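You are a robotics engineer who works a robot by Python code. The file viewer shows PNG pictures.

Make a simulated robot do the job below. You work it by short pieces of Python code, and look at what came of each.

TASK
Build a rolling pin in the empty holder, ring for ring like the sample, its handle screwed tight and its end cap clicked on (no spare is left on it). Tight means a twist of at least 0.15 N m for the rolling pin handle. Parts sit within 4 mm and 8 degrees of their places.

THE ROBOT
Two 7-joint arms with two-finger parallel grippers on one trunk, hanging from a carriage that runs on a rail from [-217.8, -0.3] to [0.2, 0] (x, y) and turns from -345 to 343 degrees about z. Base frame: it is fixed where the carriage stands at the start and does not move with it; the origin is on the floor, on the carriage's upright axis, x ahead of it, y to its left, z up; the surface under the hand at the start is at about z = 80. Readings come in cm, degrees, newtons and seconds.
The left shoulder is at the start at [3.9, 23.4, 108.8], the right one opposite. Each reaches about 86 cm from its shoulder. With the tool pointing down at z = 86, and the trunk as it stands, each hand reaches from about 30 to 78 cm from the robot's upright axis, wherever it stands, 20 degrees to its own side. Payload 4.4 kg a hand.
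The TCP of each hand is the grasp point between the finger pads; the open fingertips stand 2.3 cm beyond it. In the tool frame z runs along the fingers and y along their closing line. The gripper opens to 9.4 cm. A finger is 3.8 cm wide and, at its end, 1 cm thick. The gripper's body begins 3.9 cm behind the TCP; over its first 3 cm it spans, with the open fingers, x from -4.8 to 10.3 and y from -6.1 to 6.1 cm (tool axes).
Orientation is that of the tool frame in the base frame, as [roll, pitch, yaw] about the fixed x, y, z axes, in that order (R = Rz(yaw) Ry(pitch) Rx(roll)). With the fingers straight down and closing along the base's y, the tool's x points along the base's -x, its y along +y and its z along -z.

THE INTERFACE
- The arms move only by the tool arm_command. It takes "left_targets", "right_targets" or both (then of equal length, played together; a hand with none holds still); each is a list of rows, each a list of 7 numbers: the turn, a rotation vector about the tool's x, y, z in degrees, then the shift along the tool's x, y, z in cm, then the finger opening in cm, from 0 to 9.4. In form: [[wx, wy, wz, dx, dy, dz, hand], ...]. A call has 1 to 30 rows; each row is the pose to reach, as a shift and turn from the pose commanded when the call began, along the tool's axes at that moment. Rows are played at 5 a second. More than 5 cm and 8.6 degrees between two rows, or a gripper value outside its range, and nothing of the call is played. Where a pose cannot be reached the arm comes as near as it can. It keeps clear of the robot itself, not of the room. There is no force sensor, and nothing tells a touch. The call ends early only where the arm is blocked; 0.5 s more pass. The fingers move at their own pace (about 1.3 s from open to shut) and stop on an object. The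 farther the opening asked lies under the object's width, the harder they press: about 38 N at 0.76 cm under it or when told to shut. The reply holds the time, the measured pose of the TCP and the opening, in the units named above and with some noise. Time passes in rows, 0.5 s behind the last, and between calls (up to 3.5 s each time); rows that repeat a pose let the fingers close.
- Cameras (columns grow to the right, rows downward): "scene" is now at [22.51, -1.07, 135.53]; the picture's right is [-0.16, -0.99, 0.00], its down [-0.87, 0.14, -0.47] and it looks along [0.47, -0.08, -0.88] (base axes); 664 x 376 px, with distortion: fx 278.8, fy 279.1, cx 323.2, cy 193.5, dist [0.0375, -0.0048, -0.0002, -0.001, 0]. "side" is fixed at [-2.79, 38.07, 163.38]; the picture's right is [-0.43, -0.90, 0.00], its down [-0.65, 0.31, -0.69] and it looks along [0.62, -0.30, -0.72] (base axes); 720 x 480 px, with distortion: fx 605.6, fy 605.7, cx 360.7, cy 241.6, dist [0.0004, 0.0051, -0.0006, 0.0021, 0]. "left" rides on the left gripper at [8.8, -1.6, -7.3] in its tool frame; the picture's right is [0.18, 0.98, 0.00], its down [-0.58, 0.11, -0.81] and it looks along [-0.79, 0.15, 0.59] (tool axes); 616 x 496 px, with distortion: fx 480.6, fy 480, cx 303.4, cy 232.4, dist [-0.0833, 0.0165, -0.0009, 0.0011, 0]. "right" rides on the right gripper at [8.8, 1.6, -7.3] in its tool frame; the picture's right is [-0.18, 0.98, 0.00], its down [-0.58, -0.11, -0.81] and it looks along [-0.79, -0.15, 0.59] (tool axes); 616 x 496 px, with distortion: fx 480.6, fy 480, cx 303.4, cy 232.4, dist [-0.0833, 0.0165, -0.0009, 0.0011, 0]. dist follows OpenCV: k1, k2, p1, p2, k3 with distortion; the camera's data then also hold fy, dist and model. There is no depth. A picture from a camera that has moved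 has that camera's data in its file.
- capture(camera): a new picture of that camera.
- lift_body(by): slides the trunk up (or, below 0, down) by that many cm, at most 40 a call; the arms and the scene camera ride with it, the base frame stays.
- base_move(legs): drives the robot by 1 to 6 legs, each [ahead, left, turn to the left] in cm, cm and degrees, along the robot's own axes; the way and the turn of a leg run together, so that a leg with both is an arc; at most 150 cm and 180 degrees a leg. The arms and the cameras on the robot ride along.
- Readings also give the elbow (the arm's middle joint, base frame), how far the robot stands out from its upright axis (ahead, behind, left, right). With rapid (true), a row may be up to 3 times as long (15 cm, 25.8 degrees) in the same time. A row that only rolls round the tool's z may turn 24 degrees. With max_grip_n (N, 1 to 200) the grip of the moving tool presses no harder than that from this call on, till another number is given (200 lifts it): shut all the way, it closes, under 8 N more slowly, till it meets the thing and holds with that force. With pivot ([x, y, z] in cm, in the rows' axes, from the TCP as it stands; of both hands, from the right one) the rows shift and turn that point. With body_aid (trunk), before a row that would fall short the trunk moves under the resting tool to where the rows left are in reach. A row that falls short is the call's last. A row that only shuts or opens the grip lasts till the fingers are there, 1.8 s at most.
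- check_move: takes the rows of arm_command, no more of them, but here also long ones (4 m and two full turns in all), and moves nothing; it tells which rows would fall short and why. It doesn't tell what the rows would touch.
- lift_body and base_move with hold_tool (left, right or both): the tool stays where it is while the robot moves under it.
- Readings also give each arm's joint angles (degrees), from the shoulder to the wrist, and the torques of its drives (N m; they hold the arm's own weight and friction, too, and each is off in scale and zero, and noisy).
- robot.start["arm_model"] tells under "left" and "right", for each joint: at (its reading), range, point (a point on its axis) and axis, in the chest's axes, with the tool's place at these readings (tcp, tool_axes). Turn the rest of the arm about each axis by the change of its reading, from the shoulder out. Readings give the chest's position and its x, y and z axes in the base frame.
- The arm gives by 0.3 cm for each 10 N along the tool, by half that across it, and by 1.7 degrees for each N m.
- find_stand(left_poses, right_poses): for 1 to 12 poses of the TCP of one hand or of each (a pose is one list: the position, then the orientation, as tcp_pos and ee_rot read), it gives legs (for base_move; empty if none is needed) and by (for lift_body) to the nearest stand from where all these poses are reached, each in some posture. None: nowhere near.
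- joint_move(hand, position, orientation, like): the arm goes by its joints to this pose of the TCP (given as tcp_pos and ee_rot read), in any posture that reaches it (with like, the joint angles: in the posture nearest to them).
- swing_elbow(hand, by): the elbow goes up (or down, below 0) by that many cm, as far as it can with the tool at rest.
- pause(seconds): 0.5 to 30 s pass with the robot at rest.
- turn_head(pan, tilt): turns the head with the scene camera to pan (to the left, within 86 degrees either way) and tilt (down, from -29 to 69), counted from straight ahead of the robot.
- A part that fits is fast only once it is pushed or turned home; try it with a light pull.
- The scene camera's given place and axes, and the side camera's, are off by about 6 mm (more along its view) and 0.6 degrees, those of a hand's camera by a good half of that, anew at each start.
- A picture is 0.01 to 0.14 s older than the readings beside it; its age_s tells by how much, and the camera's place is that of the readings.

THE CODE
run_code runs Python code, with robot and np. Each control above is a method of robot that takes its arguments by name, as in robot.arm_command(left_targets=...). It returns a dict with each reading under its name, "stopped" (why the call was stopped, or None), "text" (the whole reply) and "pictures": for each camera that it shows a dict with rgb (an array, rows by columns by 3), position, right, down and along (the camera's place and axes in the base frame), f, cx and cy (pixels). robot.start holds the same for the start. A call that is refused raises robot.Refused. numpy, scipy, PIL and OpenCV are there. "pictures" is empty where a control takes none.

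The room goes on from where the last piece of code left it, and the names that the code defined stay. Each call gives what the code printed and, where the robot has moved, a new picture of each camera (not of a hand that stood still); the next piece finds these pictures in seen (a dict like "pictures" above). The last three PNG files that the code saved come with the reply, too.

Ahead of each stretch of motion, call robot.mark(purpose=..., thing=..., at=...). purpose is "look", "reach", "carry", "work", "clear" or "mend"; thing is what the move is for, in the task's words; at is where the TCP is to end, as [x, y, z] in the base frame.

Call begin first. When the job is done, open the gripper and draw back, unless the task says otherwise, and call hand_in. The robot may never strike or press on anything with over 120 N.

Request:
begin()

```text
The code runs in /workdir/runs/start0.
time: 0.0
left_tcp_pos: [42.14, 15.59, 107.32]
left_ee_rot: [180.0, 0.1, 179.9]
left_width: 9.37
left_joint angles: [87.7, 37.4, -61.0, 117.8, 102.0, -115.2, 82.6]
left_joint torques: [19.61, 1.08, 5.37, -1.98, 0.16, 0.0, 0.26]
left_elbow: [35.32, 43.93, 109.25]
right_tcp_pos: [57.85, -22.47, 115.89]
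right_ee_rot: [-180.0, 0.0, -180.0]
right_width: 9.41
right_joint angles: [104.6, 33.6, -74.9, 76.8, 97.4, -115.1, 46.4]
right_joint torques: [19.28, -1.31, 7.86, -0.85, 0.27, -0.01, 0.08]
right_elbow: [35.32, -41.81, 117.95]
trunk travel left (down, up): [-22.5, 54.5]
robot x, y, heading: [-0.15, 0.13, 0.0]
stands out: [63.6, 9.4, 51.9, 49.6]
chest position: [-0.08, 0.05, 108.78]
chest axes: [[1.0, 0.0, 0.0], [0.0, 1.0, 0.0], [0.0, 0.0, 1.0]]
head pan, tilt: [-9.2, 61.8]
at 0 s; pictures: scene, right, left, side
```

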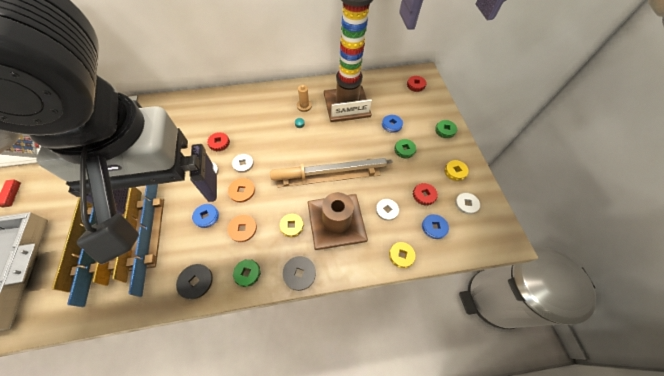

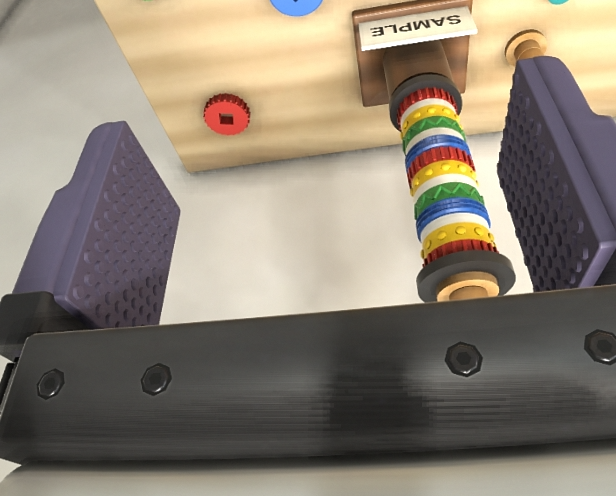

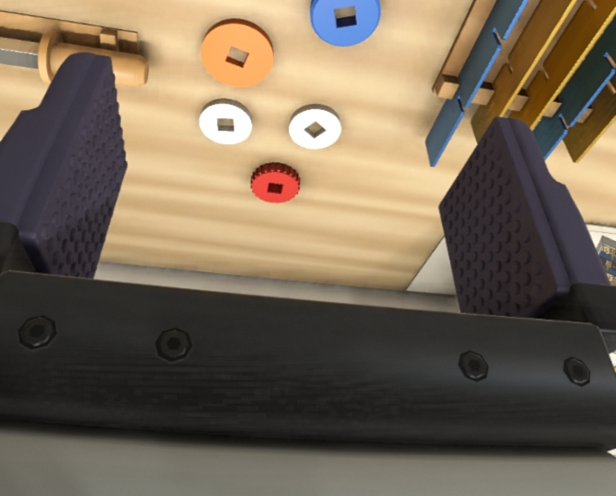

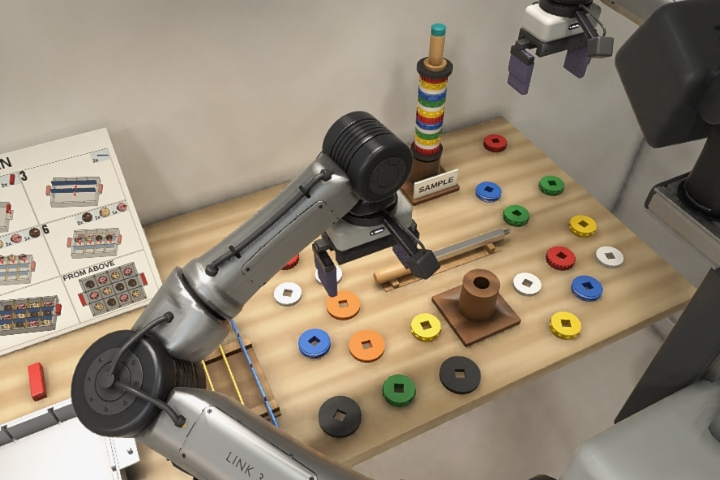

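```python
from PIL import Image
import cv2, json
print(robot.start.keys())
P=robot.start['pictures']
for k,v in P.items():
    print(k,{a:(b if a!='rgb' else b.shape) for a,b in v.items()})
print(robot.start['arm_model'])
def crop(pic,x0,y0,x1,y1,s,name):
    im=pic['rgb'] if isinstance(pic,dict) else pic
    c=im[y0:y1,x0:x1]
    c=cv2.resize(c,None,fx=s,fy=s,interpolation=cv2.INTER_CUBIC)
    Image.fromarray(c).save(name)
crop(P['side'],380,10,500,220,6,'a.png')
crop(P['right'],370,0,560,330,4,'b.png')
crop(P['scene'],160,0,540,320,3,'c.png')
```

```text
dict_keys(['stopped', 'text', 'time', 'left_tcp_pos', 'left_ee_rot', 'left_width', 'left_joint angles', 'left_joint torques', 'left_elbow', 'right_tcp_pos', 'right_ee_rot', 'right_width', 'right_joint angles', 'right_joint torques', 'right_elbow', 'trunk travel left (down, up)', 'robot x, y, heading', 'stands out', 'chest position', 'chest axes', 'head pan, tilt', 'pictures', 'arm_model'])
scene {'position': array([ 22.51,  -1.07, 135.53]), 'right': array([-0.1591, -0.9873,  0.    ]), 'down': array([-0.87  ,  0.1402, -0.4727]), 'along': array([ 0.4667, -0.0752, -0.8812]), 'f': 278.8, 'cx': 323.2, 'cy': 193.5, 'fy': 279.1, 'dist': array([ 0.0375, -0.0048, -0.0002, -0.001 ,  0.    ]), 'model': 'radial', 'age_s': 0.106, 'rgb': (376, 664, 3)}
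right {'position': array([ 49.16, -20.89, 123.13]), 'right': array([ 1.836e-01,  9.830e-01, -5.000e-04]), 'down': array([ 0.5798, -0.1079,  0.8075]), 'along': array([ 0.7937, -0.1485, -0.5899]), 'f': 480.6, 'cx': 303.4, 'cy': 232.4, 'fy': 480.0, 'dist': array([-0.0833,  0.0165, -0.0009,  0.0011,  0.    ]), 'model': 'radial', 'age_s': 0.109, 'rgb': (496, 616, 3)}
left {'position': array([ 33.43,  13.94, 114.5 ]), 'right': array([-1.841e-01,  9.829e-01,  3.000e-04]), 'down': array([0.5816, 0.1088, 0.8062]), 'along': array([ 0.7923,  0.1485, -0.5918]), 'f': 480.6, 'cx': 303.4, 'cy': 232.4, 'fy': 480.0, 'dist': array([-0.0833,  0.0165, -0.0009,  0.0011,  0.    ]), 'model': 'radial', 'age_s': 0.103, 'rgb': (496, 616, 3)}
side {'position': array([ -2.79,  38.07, 163.38]), 'right': array([-0.435 , -0.9004,  0.    ]), 'down': array([-0.6515,  0.3147, -0.6903]), 'along': array([ 0.6216, -0.3003, -0.7235]), 'f': 605.6, 'cx': 360.7, 'cy': 241.6, 'fy': 605.7, 'dist': array([ 0.0004,  0.0051, -0.0006,  0.0021,  0.    ]), 'model': 'radial', 'age_s': 0.115, 'rgb': (480, 720, 3)}
{'left': {'at': [87.74, 37.44, -60.98, 117.79, 102.0, -115.17, 82.58], 'range': [[-66.0, 170.0], [-23.0, 147.0], [-147.0, 147.0], [2.0, 144.0], [-164.0, 164.0], [-115.0, 115.0], [-172.0, 172.0]], 'point': [[4.0, 16.14, 0.0], [4.0, 23.44, 0.0], [12.91, 30.26, -0.35], [35.43, 44.03, 0.28], [39.65, 35.35, 5.29], [42.24, 15.48, 14.69], [42.24, 15.48, 9.19]], 'axis': [[0.0, -1.0, 0.0], [0.0395, 0.0, 0.9992], [-0.7934, -0.6079, 0.0314], [0.2601, -0.3851, -0.8855], [-0.1169, 0.8977, -0.4248], [-0.9916, -0.1293, -0.0003], [-0.0002, -0.0005, 1.0]], 'slides': [False, False, False, False, False, False, False], 'tcp': [42.24, 15.49, -1.51], 'tool_axes': [[-1.0, -0.0002, -0.0002], [-0.0002, 1.0, 0.0005], [0.0002, 0.0005, -1.0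]]}, 'right': {'at': [104.63, 33.59, -74.9, 76.77, 97.35, -115.14, 46.43], 'range': [[-66.0, 170.0], [-23.0, 147.0], [-147.0, 147.0], [2.0, 144.0], [-164.0, 164.0], [-115.0, 115.0], [-172.0, 172.0]], 'point': [[4.0, -16.14, 0.0], [4.0, -23.43, 0.0], [13.06, -29.65, 2.37], [35.6, -41.64, 9.09], [44.22, -37.06, 13.88], [58.02, -22.53, 23.28], [58.02, -22.54, 17.78]], 'axis': [[0.0, -1.0, 0.0], [0.2525, 0.0, -0.9676], [0.806, -0.5532, 0.2104], [-0.3833, -0.217, 0.8978], [0.6235, 0.6563, 0.4249], [0.7249, -0.6889, 0.0004], [0.0003, -0.0003, -1.0]], 'slides': [False, False, False, False, False, False, False], 'tcp': [58.03, -22.54, 7.08], 'tool_axes': [[-1.0, -0.0005, -0.0003], [-0.0005, 1.0, -0.0003], [0.0003, -0.0003, -1.0]]}}
at 0 s; pictures: a.png, b.png, c.png
```

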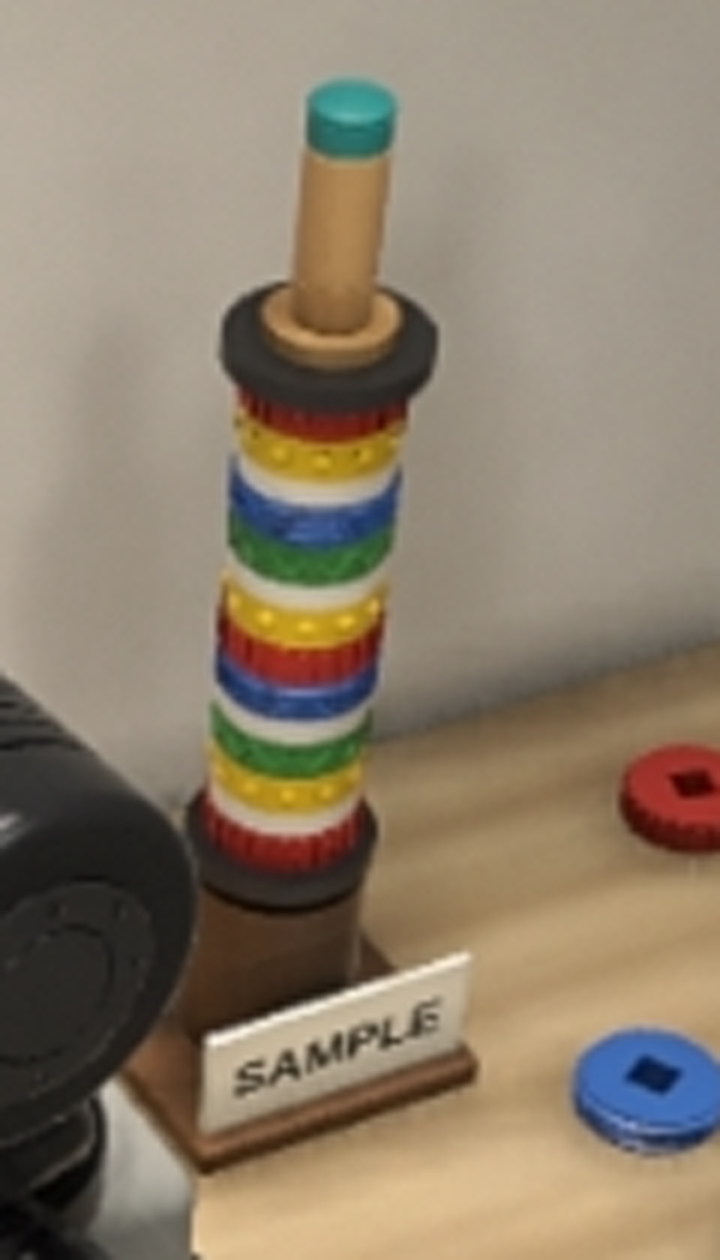

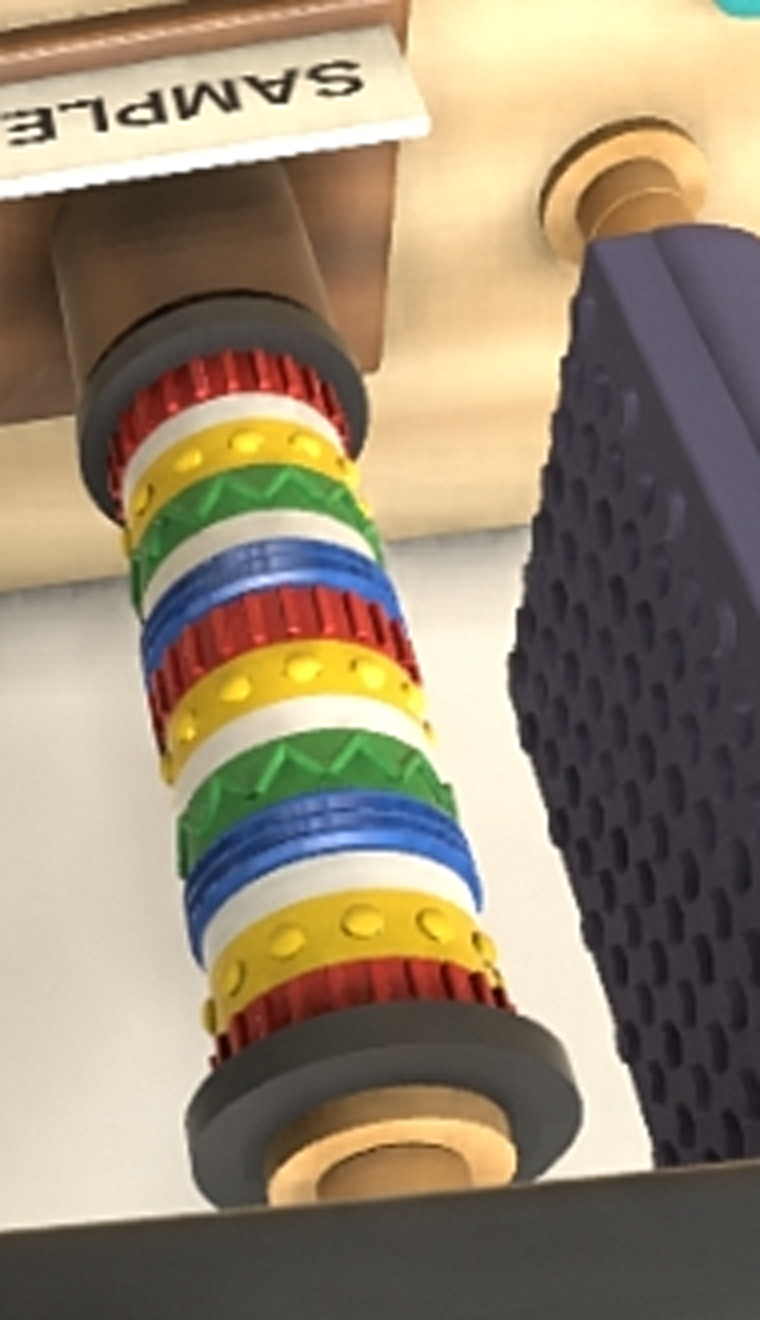

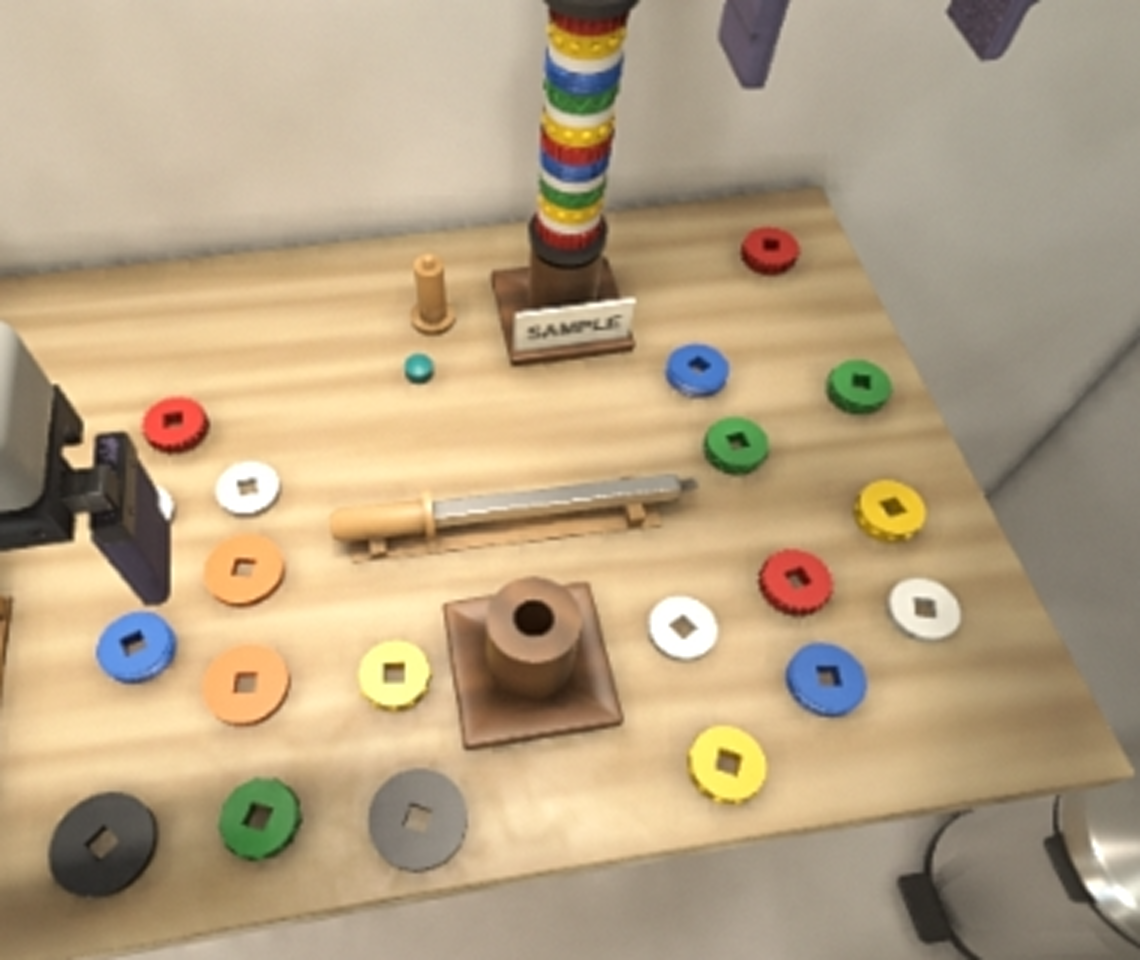

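```python
from scipy.spatial.transform import Rotation as Rot
from scipy.optimize import least_squares
import time
def camR(c):
    M=np.array([c['right'],c['down'],c['along']],float)
    U,S,Vt=np.linalg.svd(M); return U@Vt
def camK(c): return np.array([[c['f'],0,c['cx']],[0,c['fy'],c['cy']],[0,0,1.]])
def proj(c,X):
    X=np.atleast_2d(np.array(X,float)); Y=(X-c['position'])@camR(c).T
    x=Y[:,0]/Y[:,2]; y=Y[:,1]/Y[:,2]; k1,k2,p1,p2,k3=c['dist']; r2=x*x+y*y
    d=1+k1*r2+k2*r2*r2+k3*r2**3
    xd=x*d+2*p1*x*y+p2*(r2+2*x*x); yd=y*d+p1*(r2+2*y*y)+2*p2*x*y
    return np.stack([c['f']*xd+c['cx'],c['fy']*yd+c['cy']],1)
def rays(c,uv):
    uv=np.atleast_2d(np.array(uv,float))
    n=cv2.undistortPointsIter(uv.reshape(-1,1,2),camK(c),np.array(c['dist']),None,None,(3,40,1e-9)).reshape(-1,2)
    d=np.c_[n,np.ones(len(n))]@camR(c); return d/np.linalg.norm(d,axis=1,keepdims=True)
def onz(c,uv,z):
    d=rays(c,uv); t=(z-c['position'][2])/d[:,2]; return c['position']+d*t[:,None]
def tri(obs):
    A=np.zeros((3,3));b=np.zeros(3)
    for c,uv in obs:
        d=rays(c,uv)[0]; M=np.eye(3)-np.outer(d,d); A+=M; b+=M@c['position']
    X=np.linalg.solve(A,b); return X,[np.round(proj(c,X)[0]-uv,1) for c,uv in obs]
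def avgcap(name,n=6):
    L=[robot.capture(camera=name) for _ in range(n)]
    c=dict(L[0]['pictures'][name])
    c['rgb']=np.clip(np.mean([l['pictures'][name]['rgb'].astype(float) for l in L],0)+.5,0,255).astype(np.uint8)
    for k in ['position','right','down','along']:
        c[k]=np.mean([l['pictures'][name][k] for l in L],0)
    c['all']=L
    return c
S0={k:avgcap(k) for k in ['scene','side','left','right']}
for k in S0:
    print(k,[l['pictures'][k]['position'] for l in S0[k]['all']])
print(S0['right']['all'][0]['text'])
print(S0['right']['all'][0].keys())
crop(S0['side'],260,100,640,450,3,'a.png')
crop(S0['scene'],260,70,400,260,7,'b.png')
crop(S0['left'],0,0,400,220,3,'c.png')
```

```text
scene [array([ 22.51,  -1.07, 135.53]), array([ 22.51,  -1.07, 135.53]), array([ 22.51,  -1.07, 135.53]), array([ 22.51,  -1.07, 135.53]), array([ 22.51,  -1.07, 135.53]), array([ 22.51,  -1.07, 135.53])]
side [array([ -2.79,  38.07, 163.38]), array([ -2.79,  38.07, 163.38]), array([ -2.79,  38.07, 163.38]), array([ -2.79,  38.07, 163.38]), array([ -2.79,  38.07, 163.38]), array([ -2.79,  38.07, 163.38])]
left [array([ 33.43,  13.94, 114.5 ]), array([ 33.43,  13.94, 114.5 ]), array([ 33.43,  13.94, 114.5 ]), array([ 33.43,  13.94, 114.5 ]), array([ 33.43,  13.94, 114.5 ]), array([ 33.43,  13.94, 114.5 ])]
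right [array([ 49.16, -20.89, 123.13]), array([ 49.16, -20.89, 123.13]), array([ 49.16, -20.89, 123.13]), array([ 49.16, -20.89, 123.13]), array([ 49.16, -20.89, 123.13]), array([ 49.16, -20.89, 123.13])]
taken
dict_keys(['stopped', 'text', 'taken', 'pictures'])
at 0 s; pictures: a.png, b.png, c.png
```

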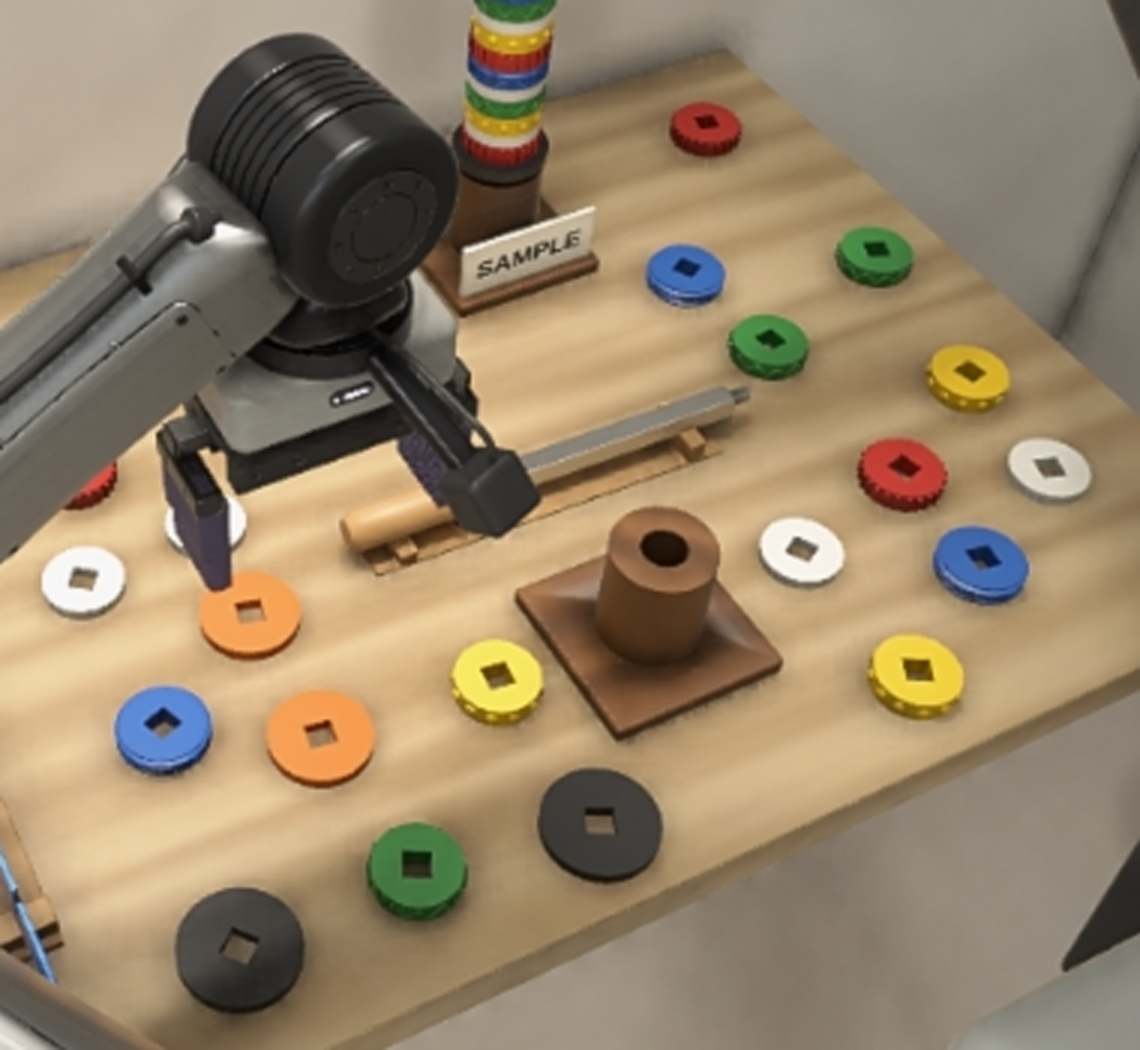

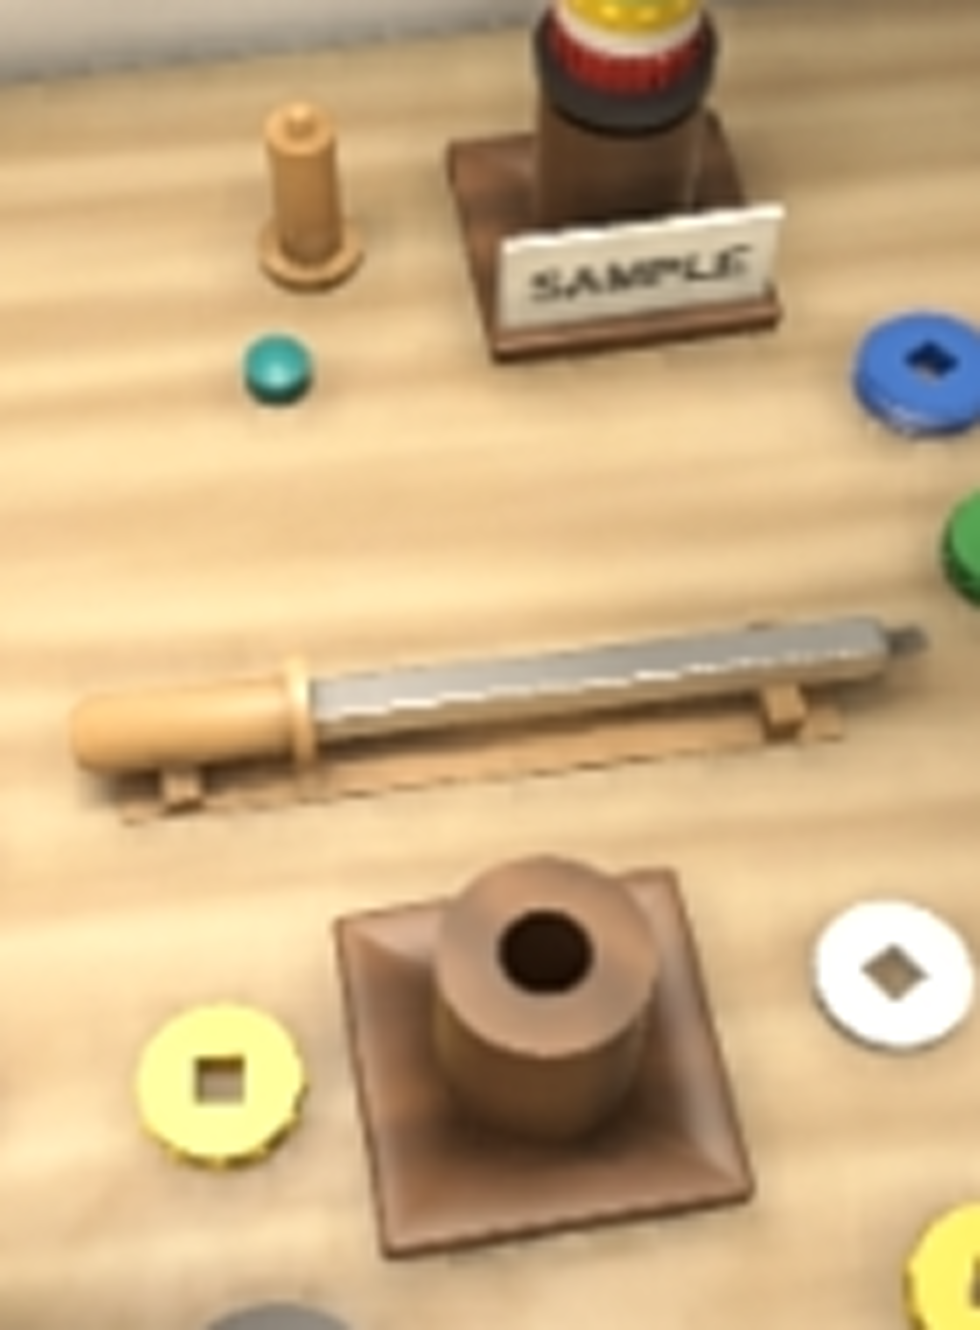

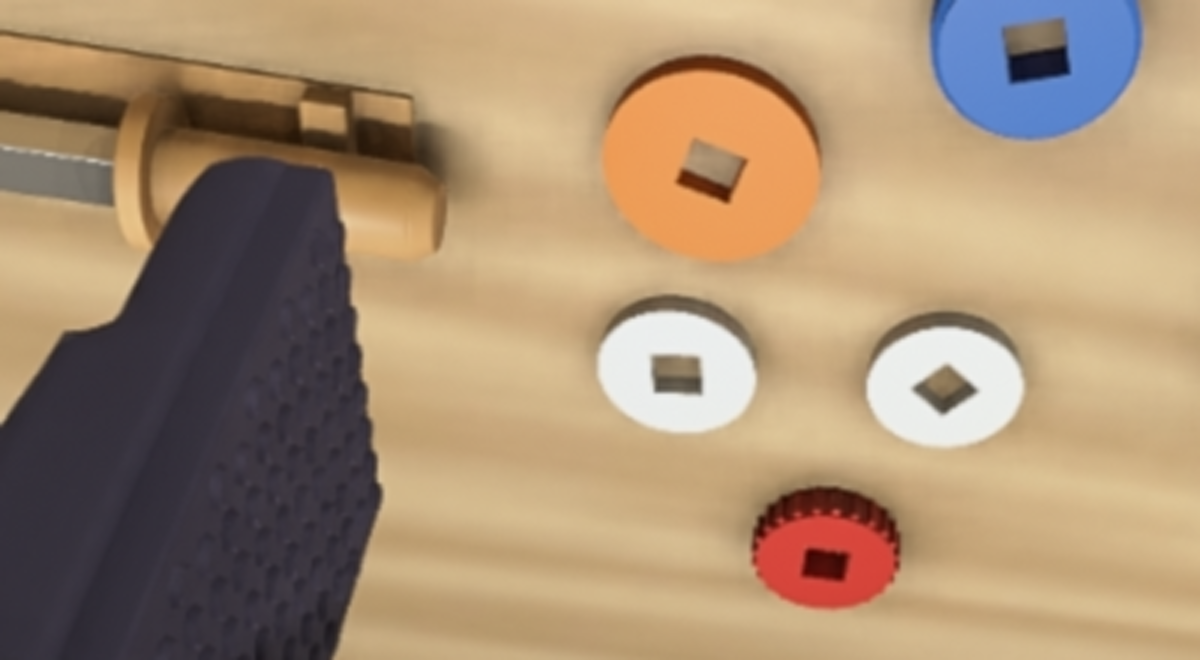

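```python
def uc(X,Y,x0,y0,s): return np.array([x0+(X+.5)/s-.5,y0+(Y+.5)/s-.5])
side=dict(R3=(707,122),B2=(687,268),G3=(875,249),G2=(770,340),Y3=(969,371),R2=(904,466),W4=(1050,467),W3=(802,549),B3=(982,558),Y2=(918,670),Y1=(498,675),D1=(600,821),G1=(417,864),D2=(239,946),O2=(321,733),O1=(249,611),B1=(163,722),W2=(83,579),H=(664,548))
scene=dict(R3=(771,245),B2=(699,365),G3=(862,382),G2=(737,440),Y3=(892,507),R2=(797,577),W4=(925,607),W3=(683,626),B3=(828,676),Y2=(728,763),Y1=(394,673),D1=(417,817),G1=(258,817),D2=(102,843),O2=(245,683),O1=(243,567),B1=(133,643),W1=(247,486),R1=(173,419),H=(534,618))
left=dict(O1=(712,171),B1=(1036,50),W1=(677,374),W2=(945,388),R1=(825,564))
OB={'side':{k:uc(*v,260,100,3) for k,v in side.items()},'scene':{k:uc(*v,160,0,3) for k,v in scene.items()},'left':{k:uc(*v,0,0,3) for k,v in left.items()},'right':{'R3':np.array([226.,119.])}}
names=sorted(set(sum([list(v) for v in OB.values()],[])))
X0={}
for n in names:
    obs=[(S0[c],OB[c][n]) for c in OB if n in OB[c]]
    X,r=tri(obs); X0[n]=X; print(n,np.round(X,2),r)
crop(S0['right'],130,0,616,170,3,'a.png')
crop(S0['side'],360,200,530,360,7,'b.png')
```

```text
B1 [51.19 20.33 80.69] [array([0.7, 1.4]), array([-1. , -1.9]), array([-0.9, -2.8])]
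B2 [ 71.51 -27.74  78.83] [array([0.6, 1.3]), array([-0.1, -1.1])]
B3 [ 40.65 -27.36  81.13] [array([2.5, 1. ]), array([-1.8, -1.5])]
D1 [35.79  1.86 80.16] [array([2. , 1.6]), array([-1.1, -1.7])]
D2 [37.53 21.85 80.07] [array([1.8, 2. ]), array([-0.9, -1.9])]
G1 [37.36 11.9  80.77] [array([2., 2.]), array([-1. , -1.9])]
G2 [ 62.66 -28.37  79.25] [array([0.9, 1.3]), array([-0.4, -1.2])]
G3 [ 68.51 -42.2   77.39] [array([1.1, 1.6]), array([-0.4, -1.5])]
H [45.6  -7.45 86.9 ] [array([1.7, 1.8]), array([-0.9, -1.8])]
O1 [56.7  12.7  79.84] [array([0.5, 1.3]), array([-0.8, -1.7]), array([-0.9, -2.2])]
O2 [47.01 12.67 80.14] [array([1.5, 1.9]), array([-0.7, -1.7])]
R1 [70.71 17.76 81.01] [array([-0.9, -0.8]), array([-1.2, -2.3])]
R2 [ 48.7  -28.15  80.68] [array([2. , 1.2]), array([-1.2, -1.4])]
R3 [ 82.04 -36.22  81.74] [array([1.1, 0.5]), array([-2.3, -1.1]), array([-4. , -1.3])]
W1 [63.96 12.2  79.89] [array([-0.6, -1. ]), array([-0.8, -3. ])]
W2 [63.08 20.57 80.22] [array([0. , 0.1]), array([-0. ,  0.1])]
W3 [ 46.46 -19.01  79.9 ] [array([1.8, 1.4]), array([-1.1, -1.5])]
W4 [ 44.81 -36.3   80.68] [array([2.4, 0.7]), array([-1.8, -1.2])]
Y1 [45.88  2.24 80.63] [array([1.6, 1.8]), array([-0.8, -1.7])]
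Y2 [ 35.79 -18.71  81.28] [array([2.6, 1.1]), array([-1.7, -1.7])]
Y3 [ 53.77 -37.66  80.24] [array([2.2, 1.3]), array([-1.4, -1.5])]
at 0 s; pictures: a.png, b.png
```

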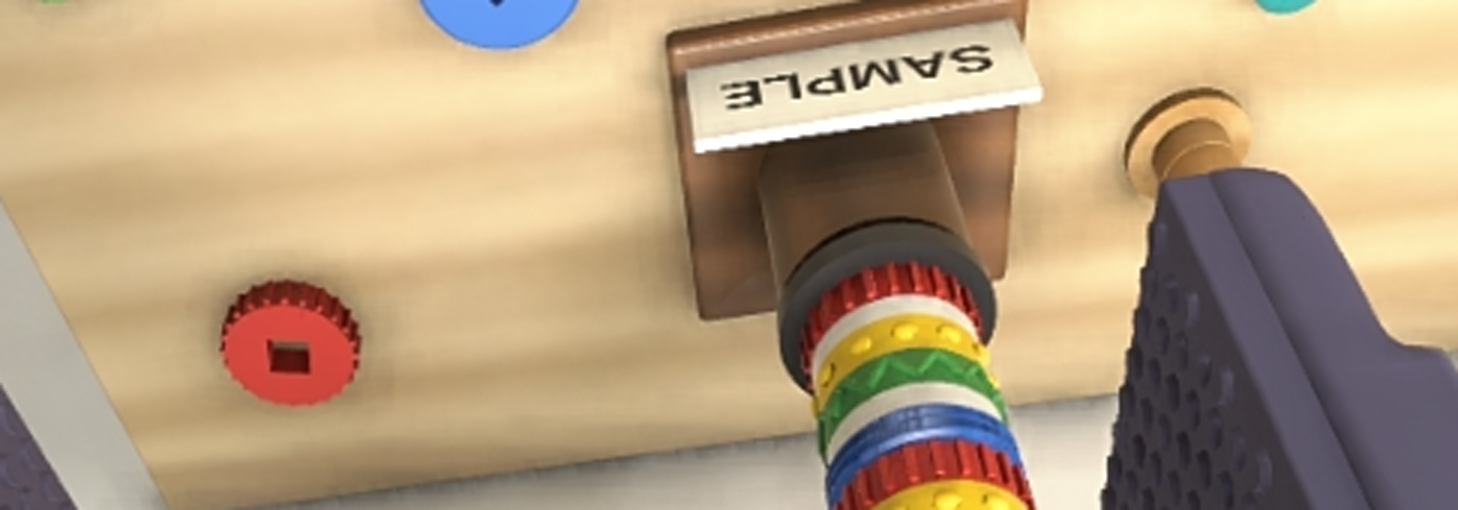

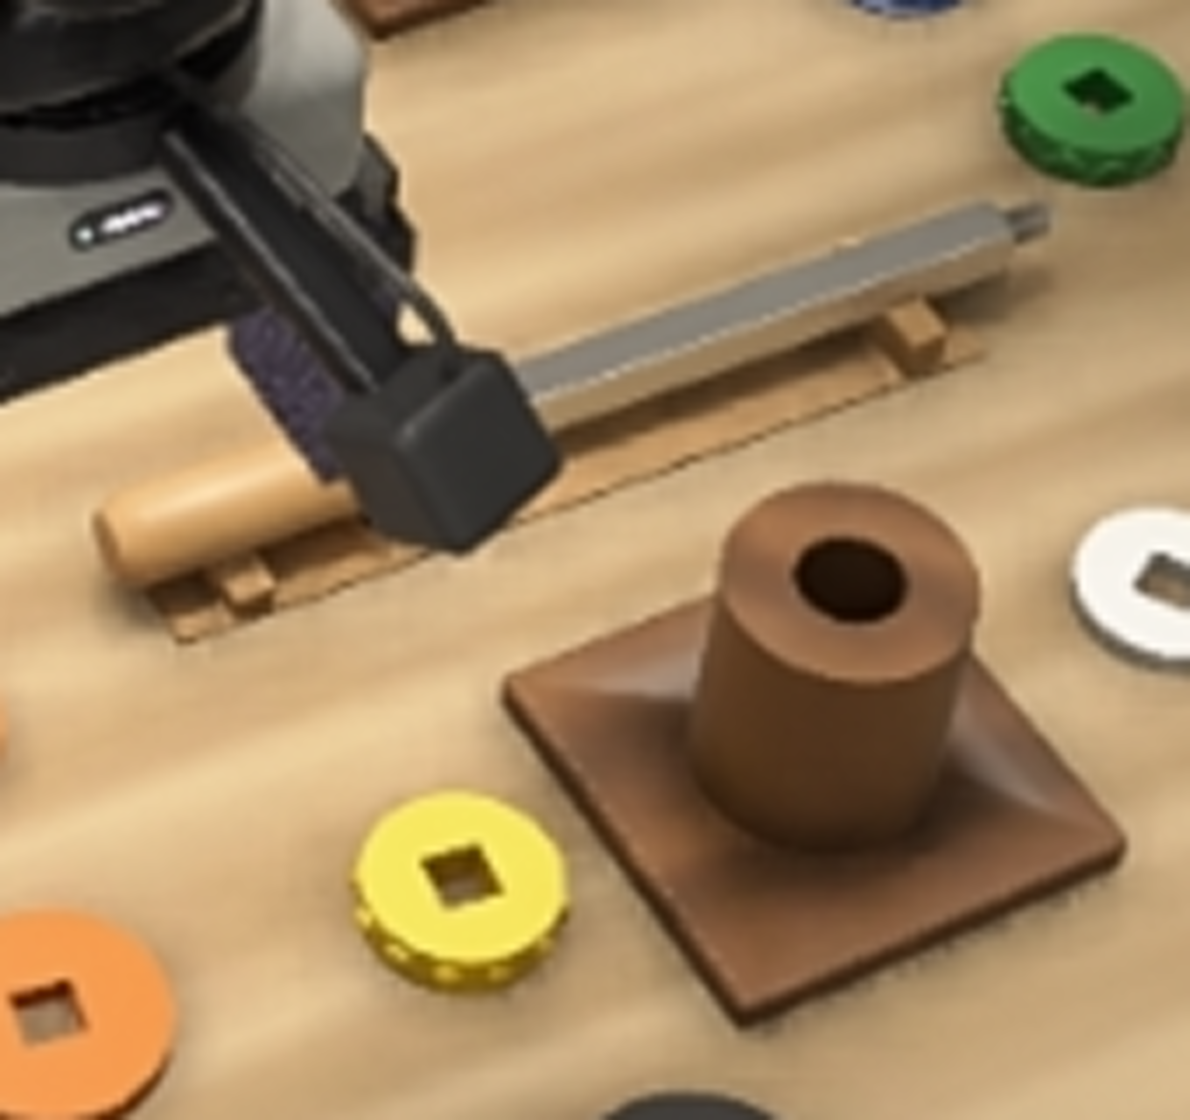

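```python
def adj(c,p):
    # p: rotvec(deg, in camera axes), shift (cm, camera axes)
    R=camR(c); R2=Rot.from_rotvec(np.radians(p[:3])).as_matrix()@R
    d=dict(c); d['position']=c['position']+R.T@p[3:6]; d['right'],d['down'],d['along']=R2
    return d
OB['right']['R3']=uc(289,357,130,0,3)
OB['right']['HB']=uc(1188,142,130,0,3)
OB['scene']['HB']=uc(310,246,260,70,7)
# sign top corners
OB['right']['sg1']=uc(1041,97,130,0,3); OB['scene']['sg1']=uc(503,240,260,70,7); OB['side']['sg1']=uc(462,251,260,100,3)
OB['right']['sg2']=uc(696,149,130,0,3); OB['scene']['sg2']=uc(783,206,260,70,7); OB['side']['sg2']=uc(593,209,260,100,3)
del OB['right']['HB'], OB['scene']['HB']
names=sorted(set(sum([list(v) for v in OB.values()],[])))
for n in names:
    X0[n]=tri([(S0[c],OB[c][n]) for c in OB if n in OB[c]])[0]
cams=['scene','side','left','right']
def kind(n): return {'R':0,'G':0,'B':0,'Y':0,'W':1,'D':2,'O':2}.get(n[0],None)
def res(p):
    r=[]
    C={c:adj(S0[c],p[6*i:6*i+6]) for i,c in enumerate(cams)}
    for i,c in enumerate(cams):
        s=1 if i<2 else .55
        r+=list(p[6*i:6*i+3]/(.4*s))+list(p[6*i+3:6*i+6]/(np.array([.35,.35,.6])*s))
    h=p[24:27]; X=p[27:].reshape(-1,3)
    for j,n in enumerate(names):
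        for c in cams:
            if n in OB[c]: r+=list((proj(C[c],X[j])[0]-OB[c][n])/.35)
        if kind(n) is not None: r.append((X[j,2]-h[kind(n)])/.02)
    return np.array(r)
p0=np.r_[np.zeros(24),[81,80.7,80.7],np.concatenate([X0[n] for n in names])]
sol=least_squares(res,p0)
p=sol.x; cov=np.linalg.inv(sol.jac.T@sol.jac); sd=np.sqrt(np.diag(cov))
print(sol.cost,len(sol.fun),len(p))
CAL={c:p[6*i:6*i+6] for i,c in enumerate(cams)}
for c in cams: print(c,np.round(CAL[c],2))
print(p[24:27],sd[24:27])
XB={n:p[27+3*j:30+3*j] for j,n in enumerate(names)}
for j,n in enumerate(names): print(n,np.round(XB[n],2),np.round(sd[27+3*j:30+3*j],2))
C0={c:adj(S0[c],CAL[c]) for c in cams}
def T2(a,b):
    X,r=tri([(C0['scene'],uc(*a,260,70,7)),(C0['side'],uc(*b,360,200,7))]); return np.round(X,2),r
print('tip',T2((925,638),(1047,215)))
print('holder corners',T2((337,920),(503,683)),T2((386,1248),(742,1010)),T2((752,1188),(1125,843)))
```

```text
11.221342945036154 146 96
scene [ 0.05  0.21 -0.   -0.5  -0.43  0.25]
side [-0.02  0.05 -0.06  0.21  0.12  0.2 ]
left [ 0.04 -0.1   0.03  0.09  0.02 -0.23]
right [-0.07  0.14 -0.   -0.17 -0.06  0.08]
[81.57898075 80.89368378 80.9136129 ] [0.39258356 0.39983893 0.39962687]
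B1 [50.82 20.43 81.58] [0.27 0.2  0.39]
B2 [ 69.28 -25.66  81.58] [0.38 0.27 0.39]
B3 [ 40.68 -26.69  81.58] [0.25 0.28 0.39]
D1 [35.77  2.28 80.91] [0.22 0.17 0.4 ]
D2 [37.46 22.01 80.91] [0.23 0.21 0.4 ]
G1 [37.31 12.19 81.58] [0.22 0.18 0.39]
G2 [ 61.09 -26.52  81.58] [0.33 0.27 0.39]
G3 [ 65.3  -38.34  81.58] [0.37 0.34 0.39]
H [45.26 -6.8  87.91] [0.26 0.2  0.41]
O1 [56.11 12.95 80.91] [0.3  0.18 0.4 ]
O2 [46.85 12.93 80.92] [0.26 0.18 0.4 ]
R1 [70.44 18.04 81.58] [0.4  0.21 0.39]
R2 [ 48.41 -27.2   81.58] [0.27 0.28 0.39]
R3 [ 82.19 -36.12  81.58] [0.46 0.33 0.39]
W1 [63.4  12.47 80.89] [0.34 0.18 0.4 ]
W2 [62.46 20.61 80.89] [0.33 0.21 0.4 ]
W3 [ 46.18 -18.18  80.89] [0.26 0.24 0.4 ]
W4 [ 44.91 -35.72  80.89] [0.27 0.35 0.4 ]
Y1 [45.64  2.69 81.58] [0.25 0.17 0.39]
Y2 [ 35.91 -18.21  81.58] [0.23 0.24 0.39]
Y3 [ 53.14 -36.19  81.58] [0.3  0.33 0.39]
sg1 [ 73.93 -10.64  85.21] [0.35 0.19 0.33]
sg2 [ 73.88 -20.59  85.28] [0.36 0.22 0.35]
tip (array([ 57.06, -21.81,  82.5 ]), [array([-0. , -0.1]), array([0. , 0.1])])
holder corners (array([50.7 , -1.44, 80.87]), [array([-0., -0.]), array([0., 0.])]) (array([39.97, -1.46, 80.98]), [array([0.1, 0.1]), array([-0.2, -0.1])]) (array([ 40.05, -12.24,  80.94]), [array([0.2, 0.2]), array([-0.3, -0.2])])
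at 0 s; pictures: none, as the robot has not moved
```

```python
def ortho(c,x0,x1,y0,y1,z,s,grid=1,name=None):
    # picture: up=+x, left=+y
    xs=x1-(np.arange(int((x1-x0)*s))+.5)/s; ys=y1-(np.arange(int((y1-y0)*s))+.5)/s
    Xg,Yg=np.meshgrid(xs,ys,indexing='ij')
    uv=proj(c,np.c_[Xg.ravel(),Yg.ravel(),np.full(Xg.size,z)]).reshape(len(xs),len(ys),2).astype(np.float32)
    im=cv2.remap(c['rgb'],uv[...,0],uv[...,1],cv2.INTER_CUBIC)
    if grid:
        for x in np.arange(np.ceil(x0/grid)*grid,x1,grid):
            r=int(round((x1-x)*s)); cv2.line(im,(0,r),(8,r),(255,0,255),1); cv2.putText(im,'%g'%x,(10,r+4),0,.35,(255,0,255),1)
        for y in np.arange(np.ceil(y0/grid)*grid,y1,grid):
            r=int(round((y1-y)*s)); cv2.line(im,(r,0),(r,8),(255,0,255),1); cv2.putText(im,'%g'%y,(r-8,20),0,.35,(255,0,255),1)
    if name: Image.fromarray(im).save(name)
    return im
ortho(C0['scene'],30,90,-45,30,81.4,16,5,'a.png')
ortho(C0['side'],30,90,-45,30,81.4,16,5,'b.png')
def vplane(c,cx,cy,w,z0,z1,s,name=None):
    d=np.array([cx,cy])-c['position'][:2]; d/=np.linalg.norm(d); e=np.array([d[1],-d[0]])
    zs=z1-(np.arange(int((z1-z0)*s))+.5)/s; ts=-w+(np.arange(int(2*w*s))+.5)/s
    Z,T=np.meshgrid(zs,ts,indexing='ij')
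    uv=proj(c,np.c_[cx+e[0]*T.ravel(),cy+e[1]*T.ravel(),Z.ravel()]).reshape(len(zs),len(ts),2).astype(np.float32)
    im=cv2.remap(c['rgb'],uv[...,0],uv[...,1],cv2.INTER_CUBIC)
    for z in np.arange(np.ceil(z0),z1,1):
        r=int(round((z1-z)*s)); cv2.line(im,(0,r),(8,r),(255,0,255),1); cv2.putText(im,'%g'%z,(10,r+4),0,.35,(255,0,255),1)
    cv2.line(im,(int(w*s),0),(int(w*s),im.shape[0]),(255,0,255),1)
    if name: Image.fromarray(im).save(name)
    return im
print(tri([(C0['side'],uc(332,322,380,10,6)),(C0['right'],uc(395,1190,370,0,4))]))
ims=[vplane(C0[c],78.6,-15.6,6,78,120,28) for c in ['side','scene','right']]
Image.fromarray(np.hstack(ims)).save('c.png')
```

```text
(array([ 78.11690419, -15.59595145, 107.96333032]), [array([-0., -1.]), array([ 0.1, -2.5])])
at 0 s; pictures: a.png, b.png, c.png
```

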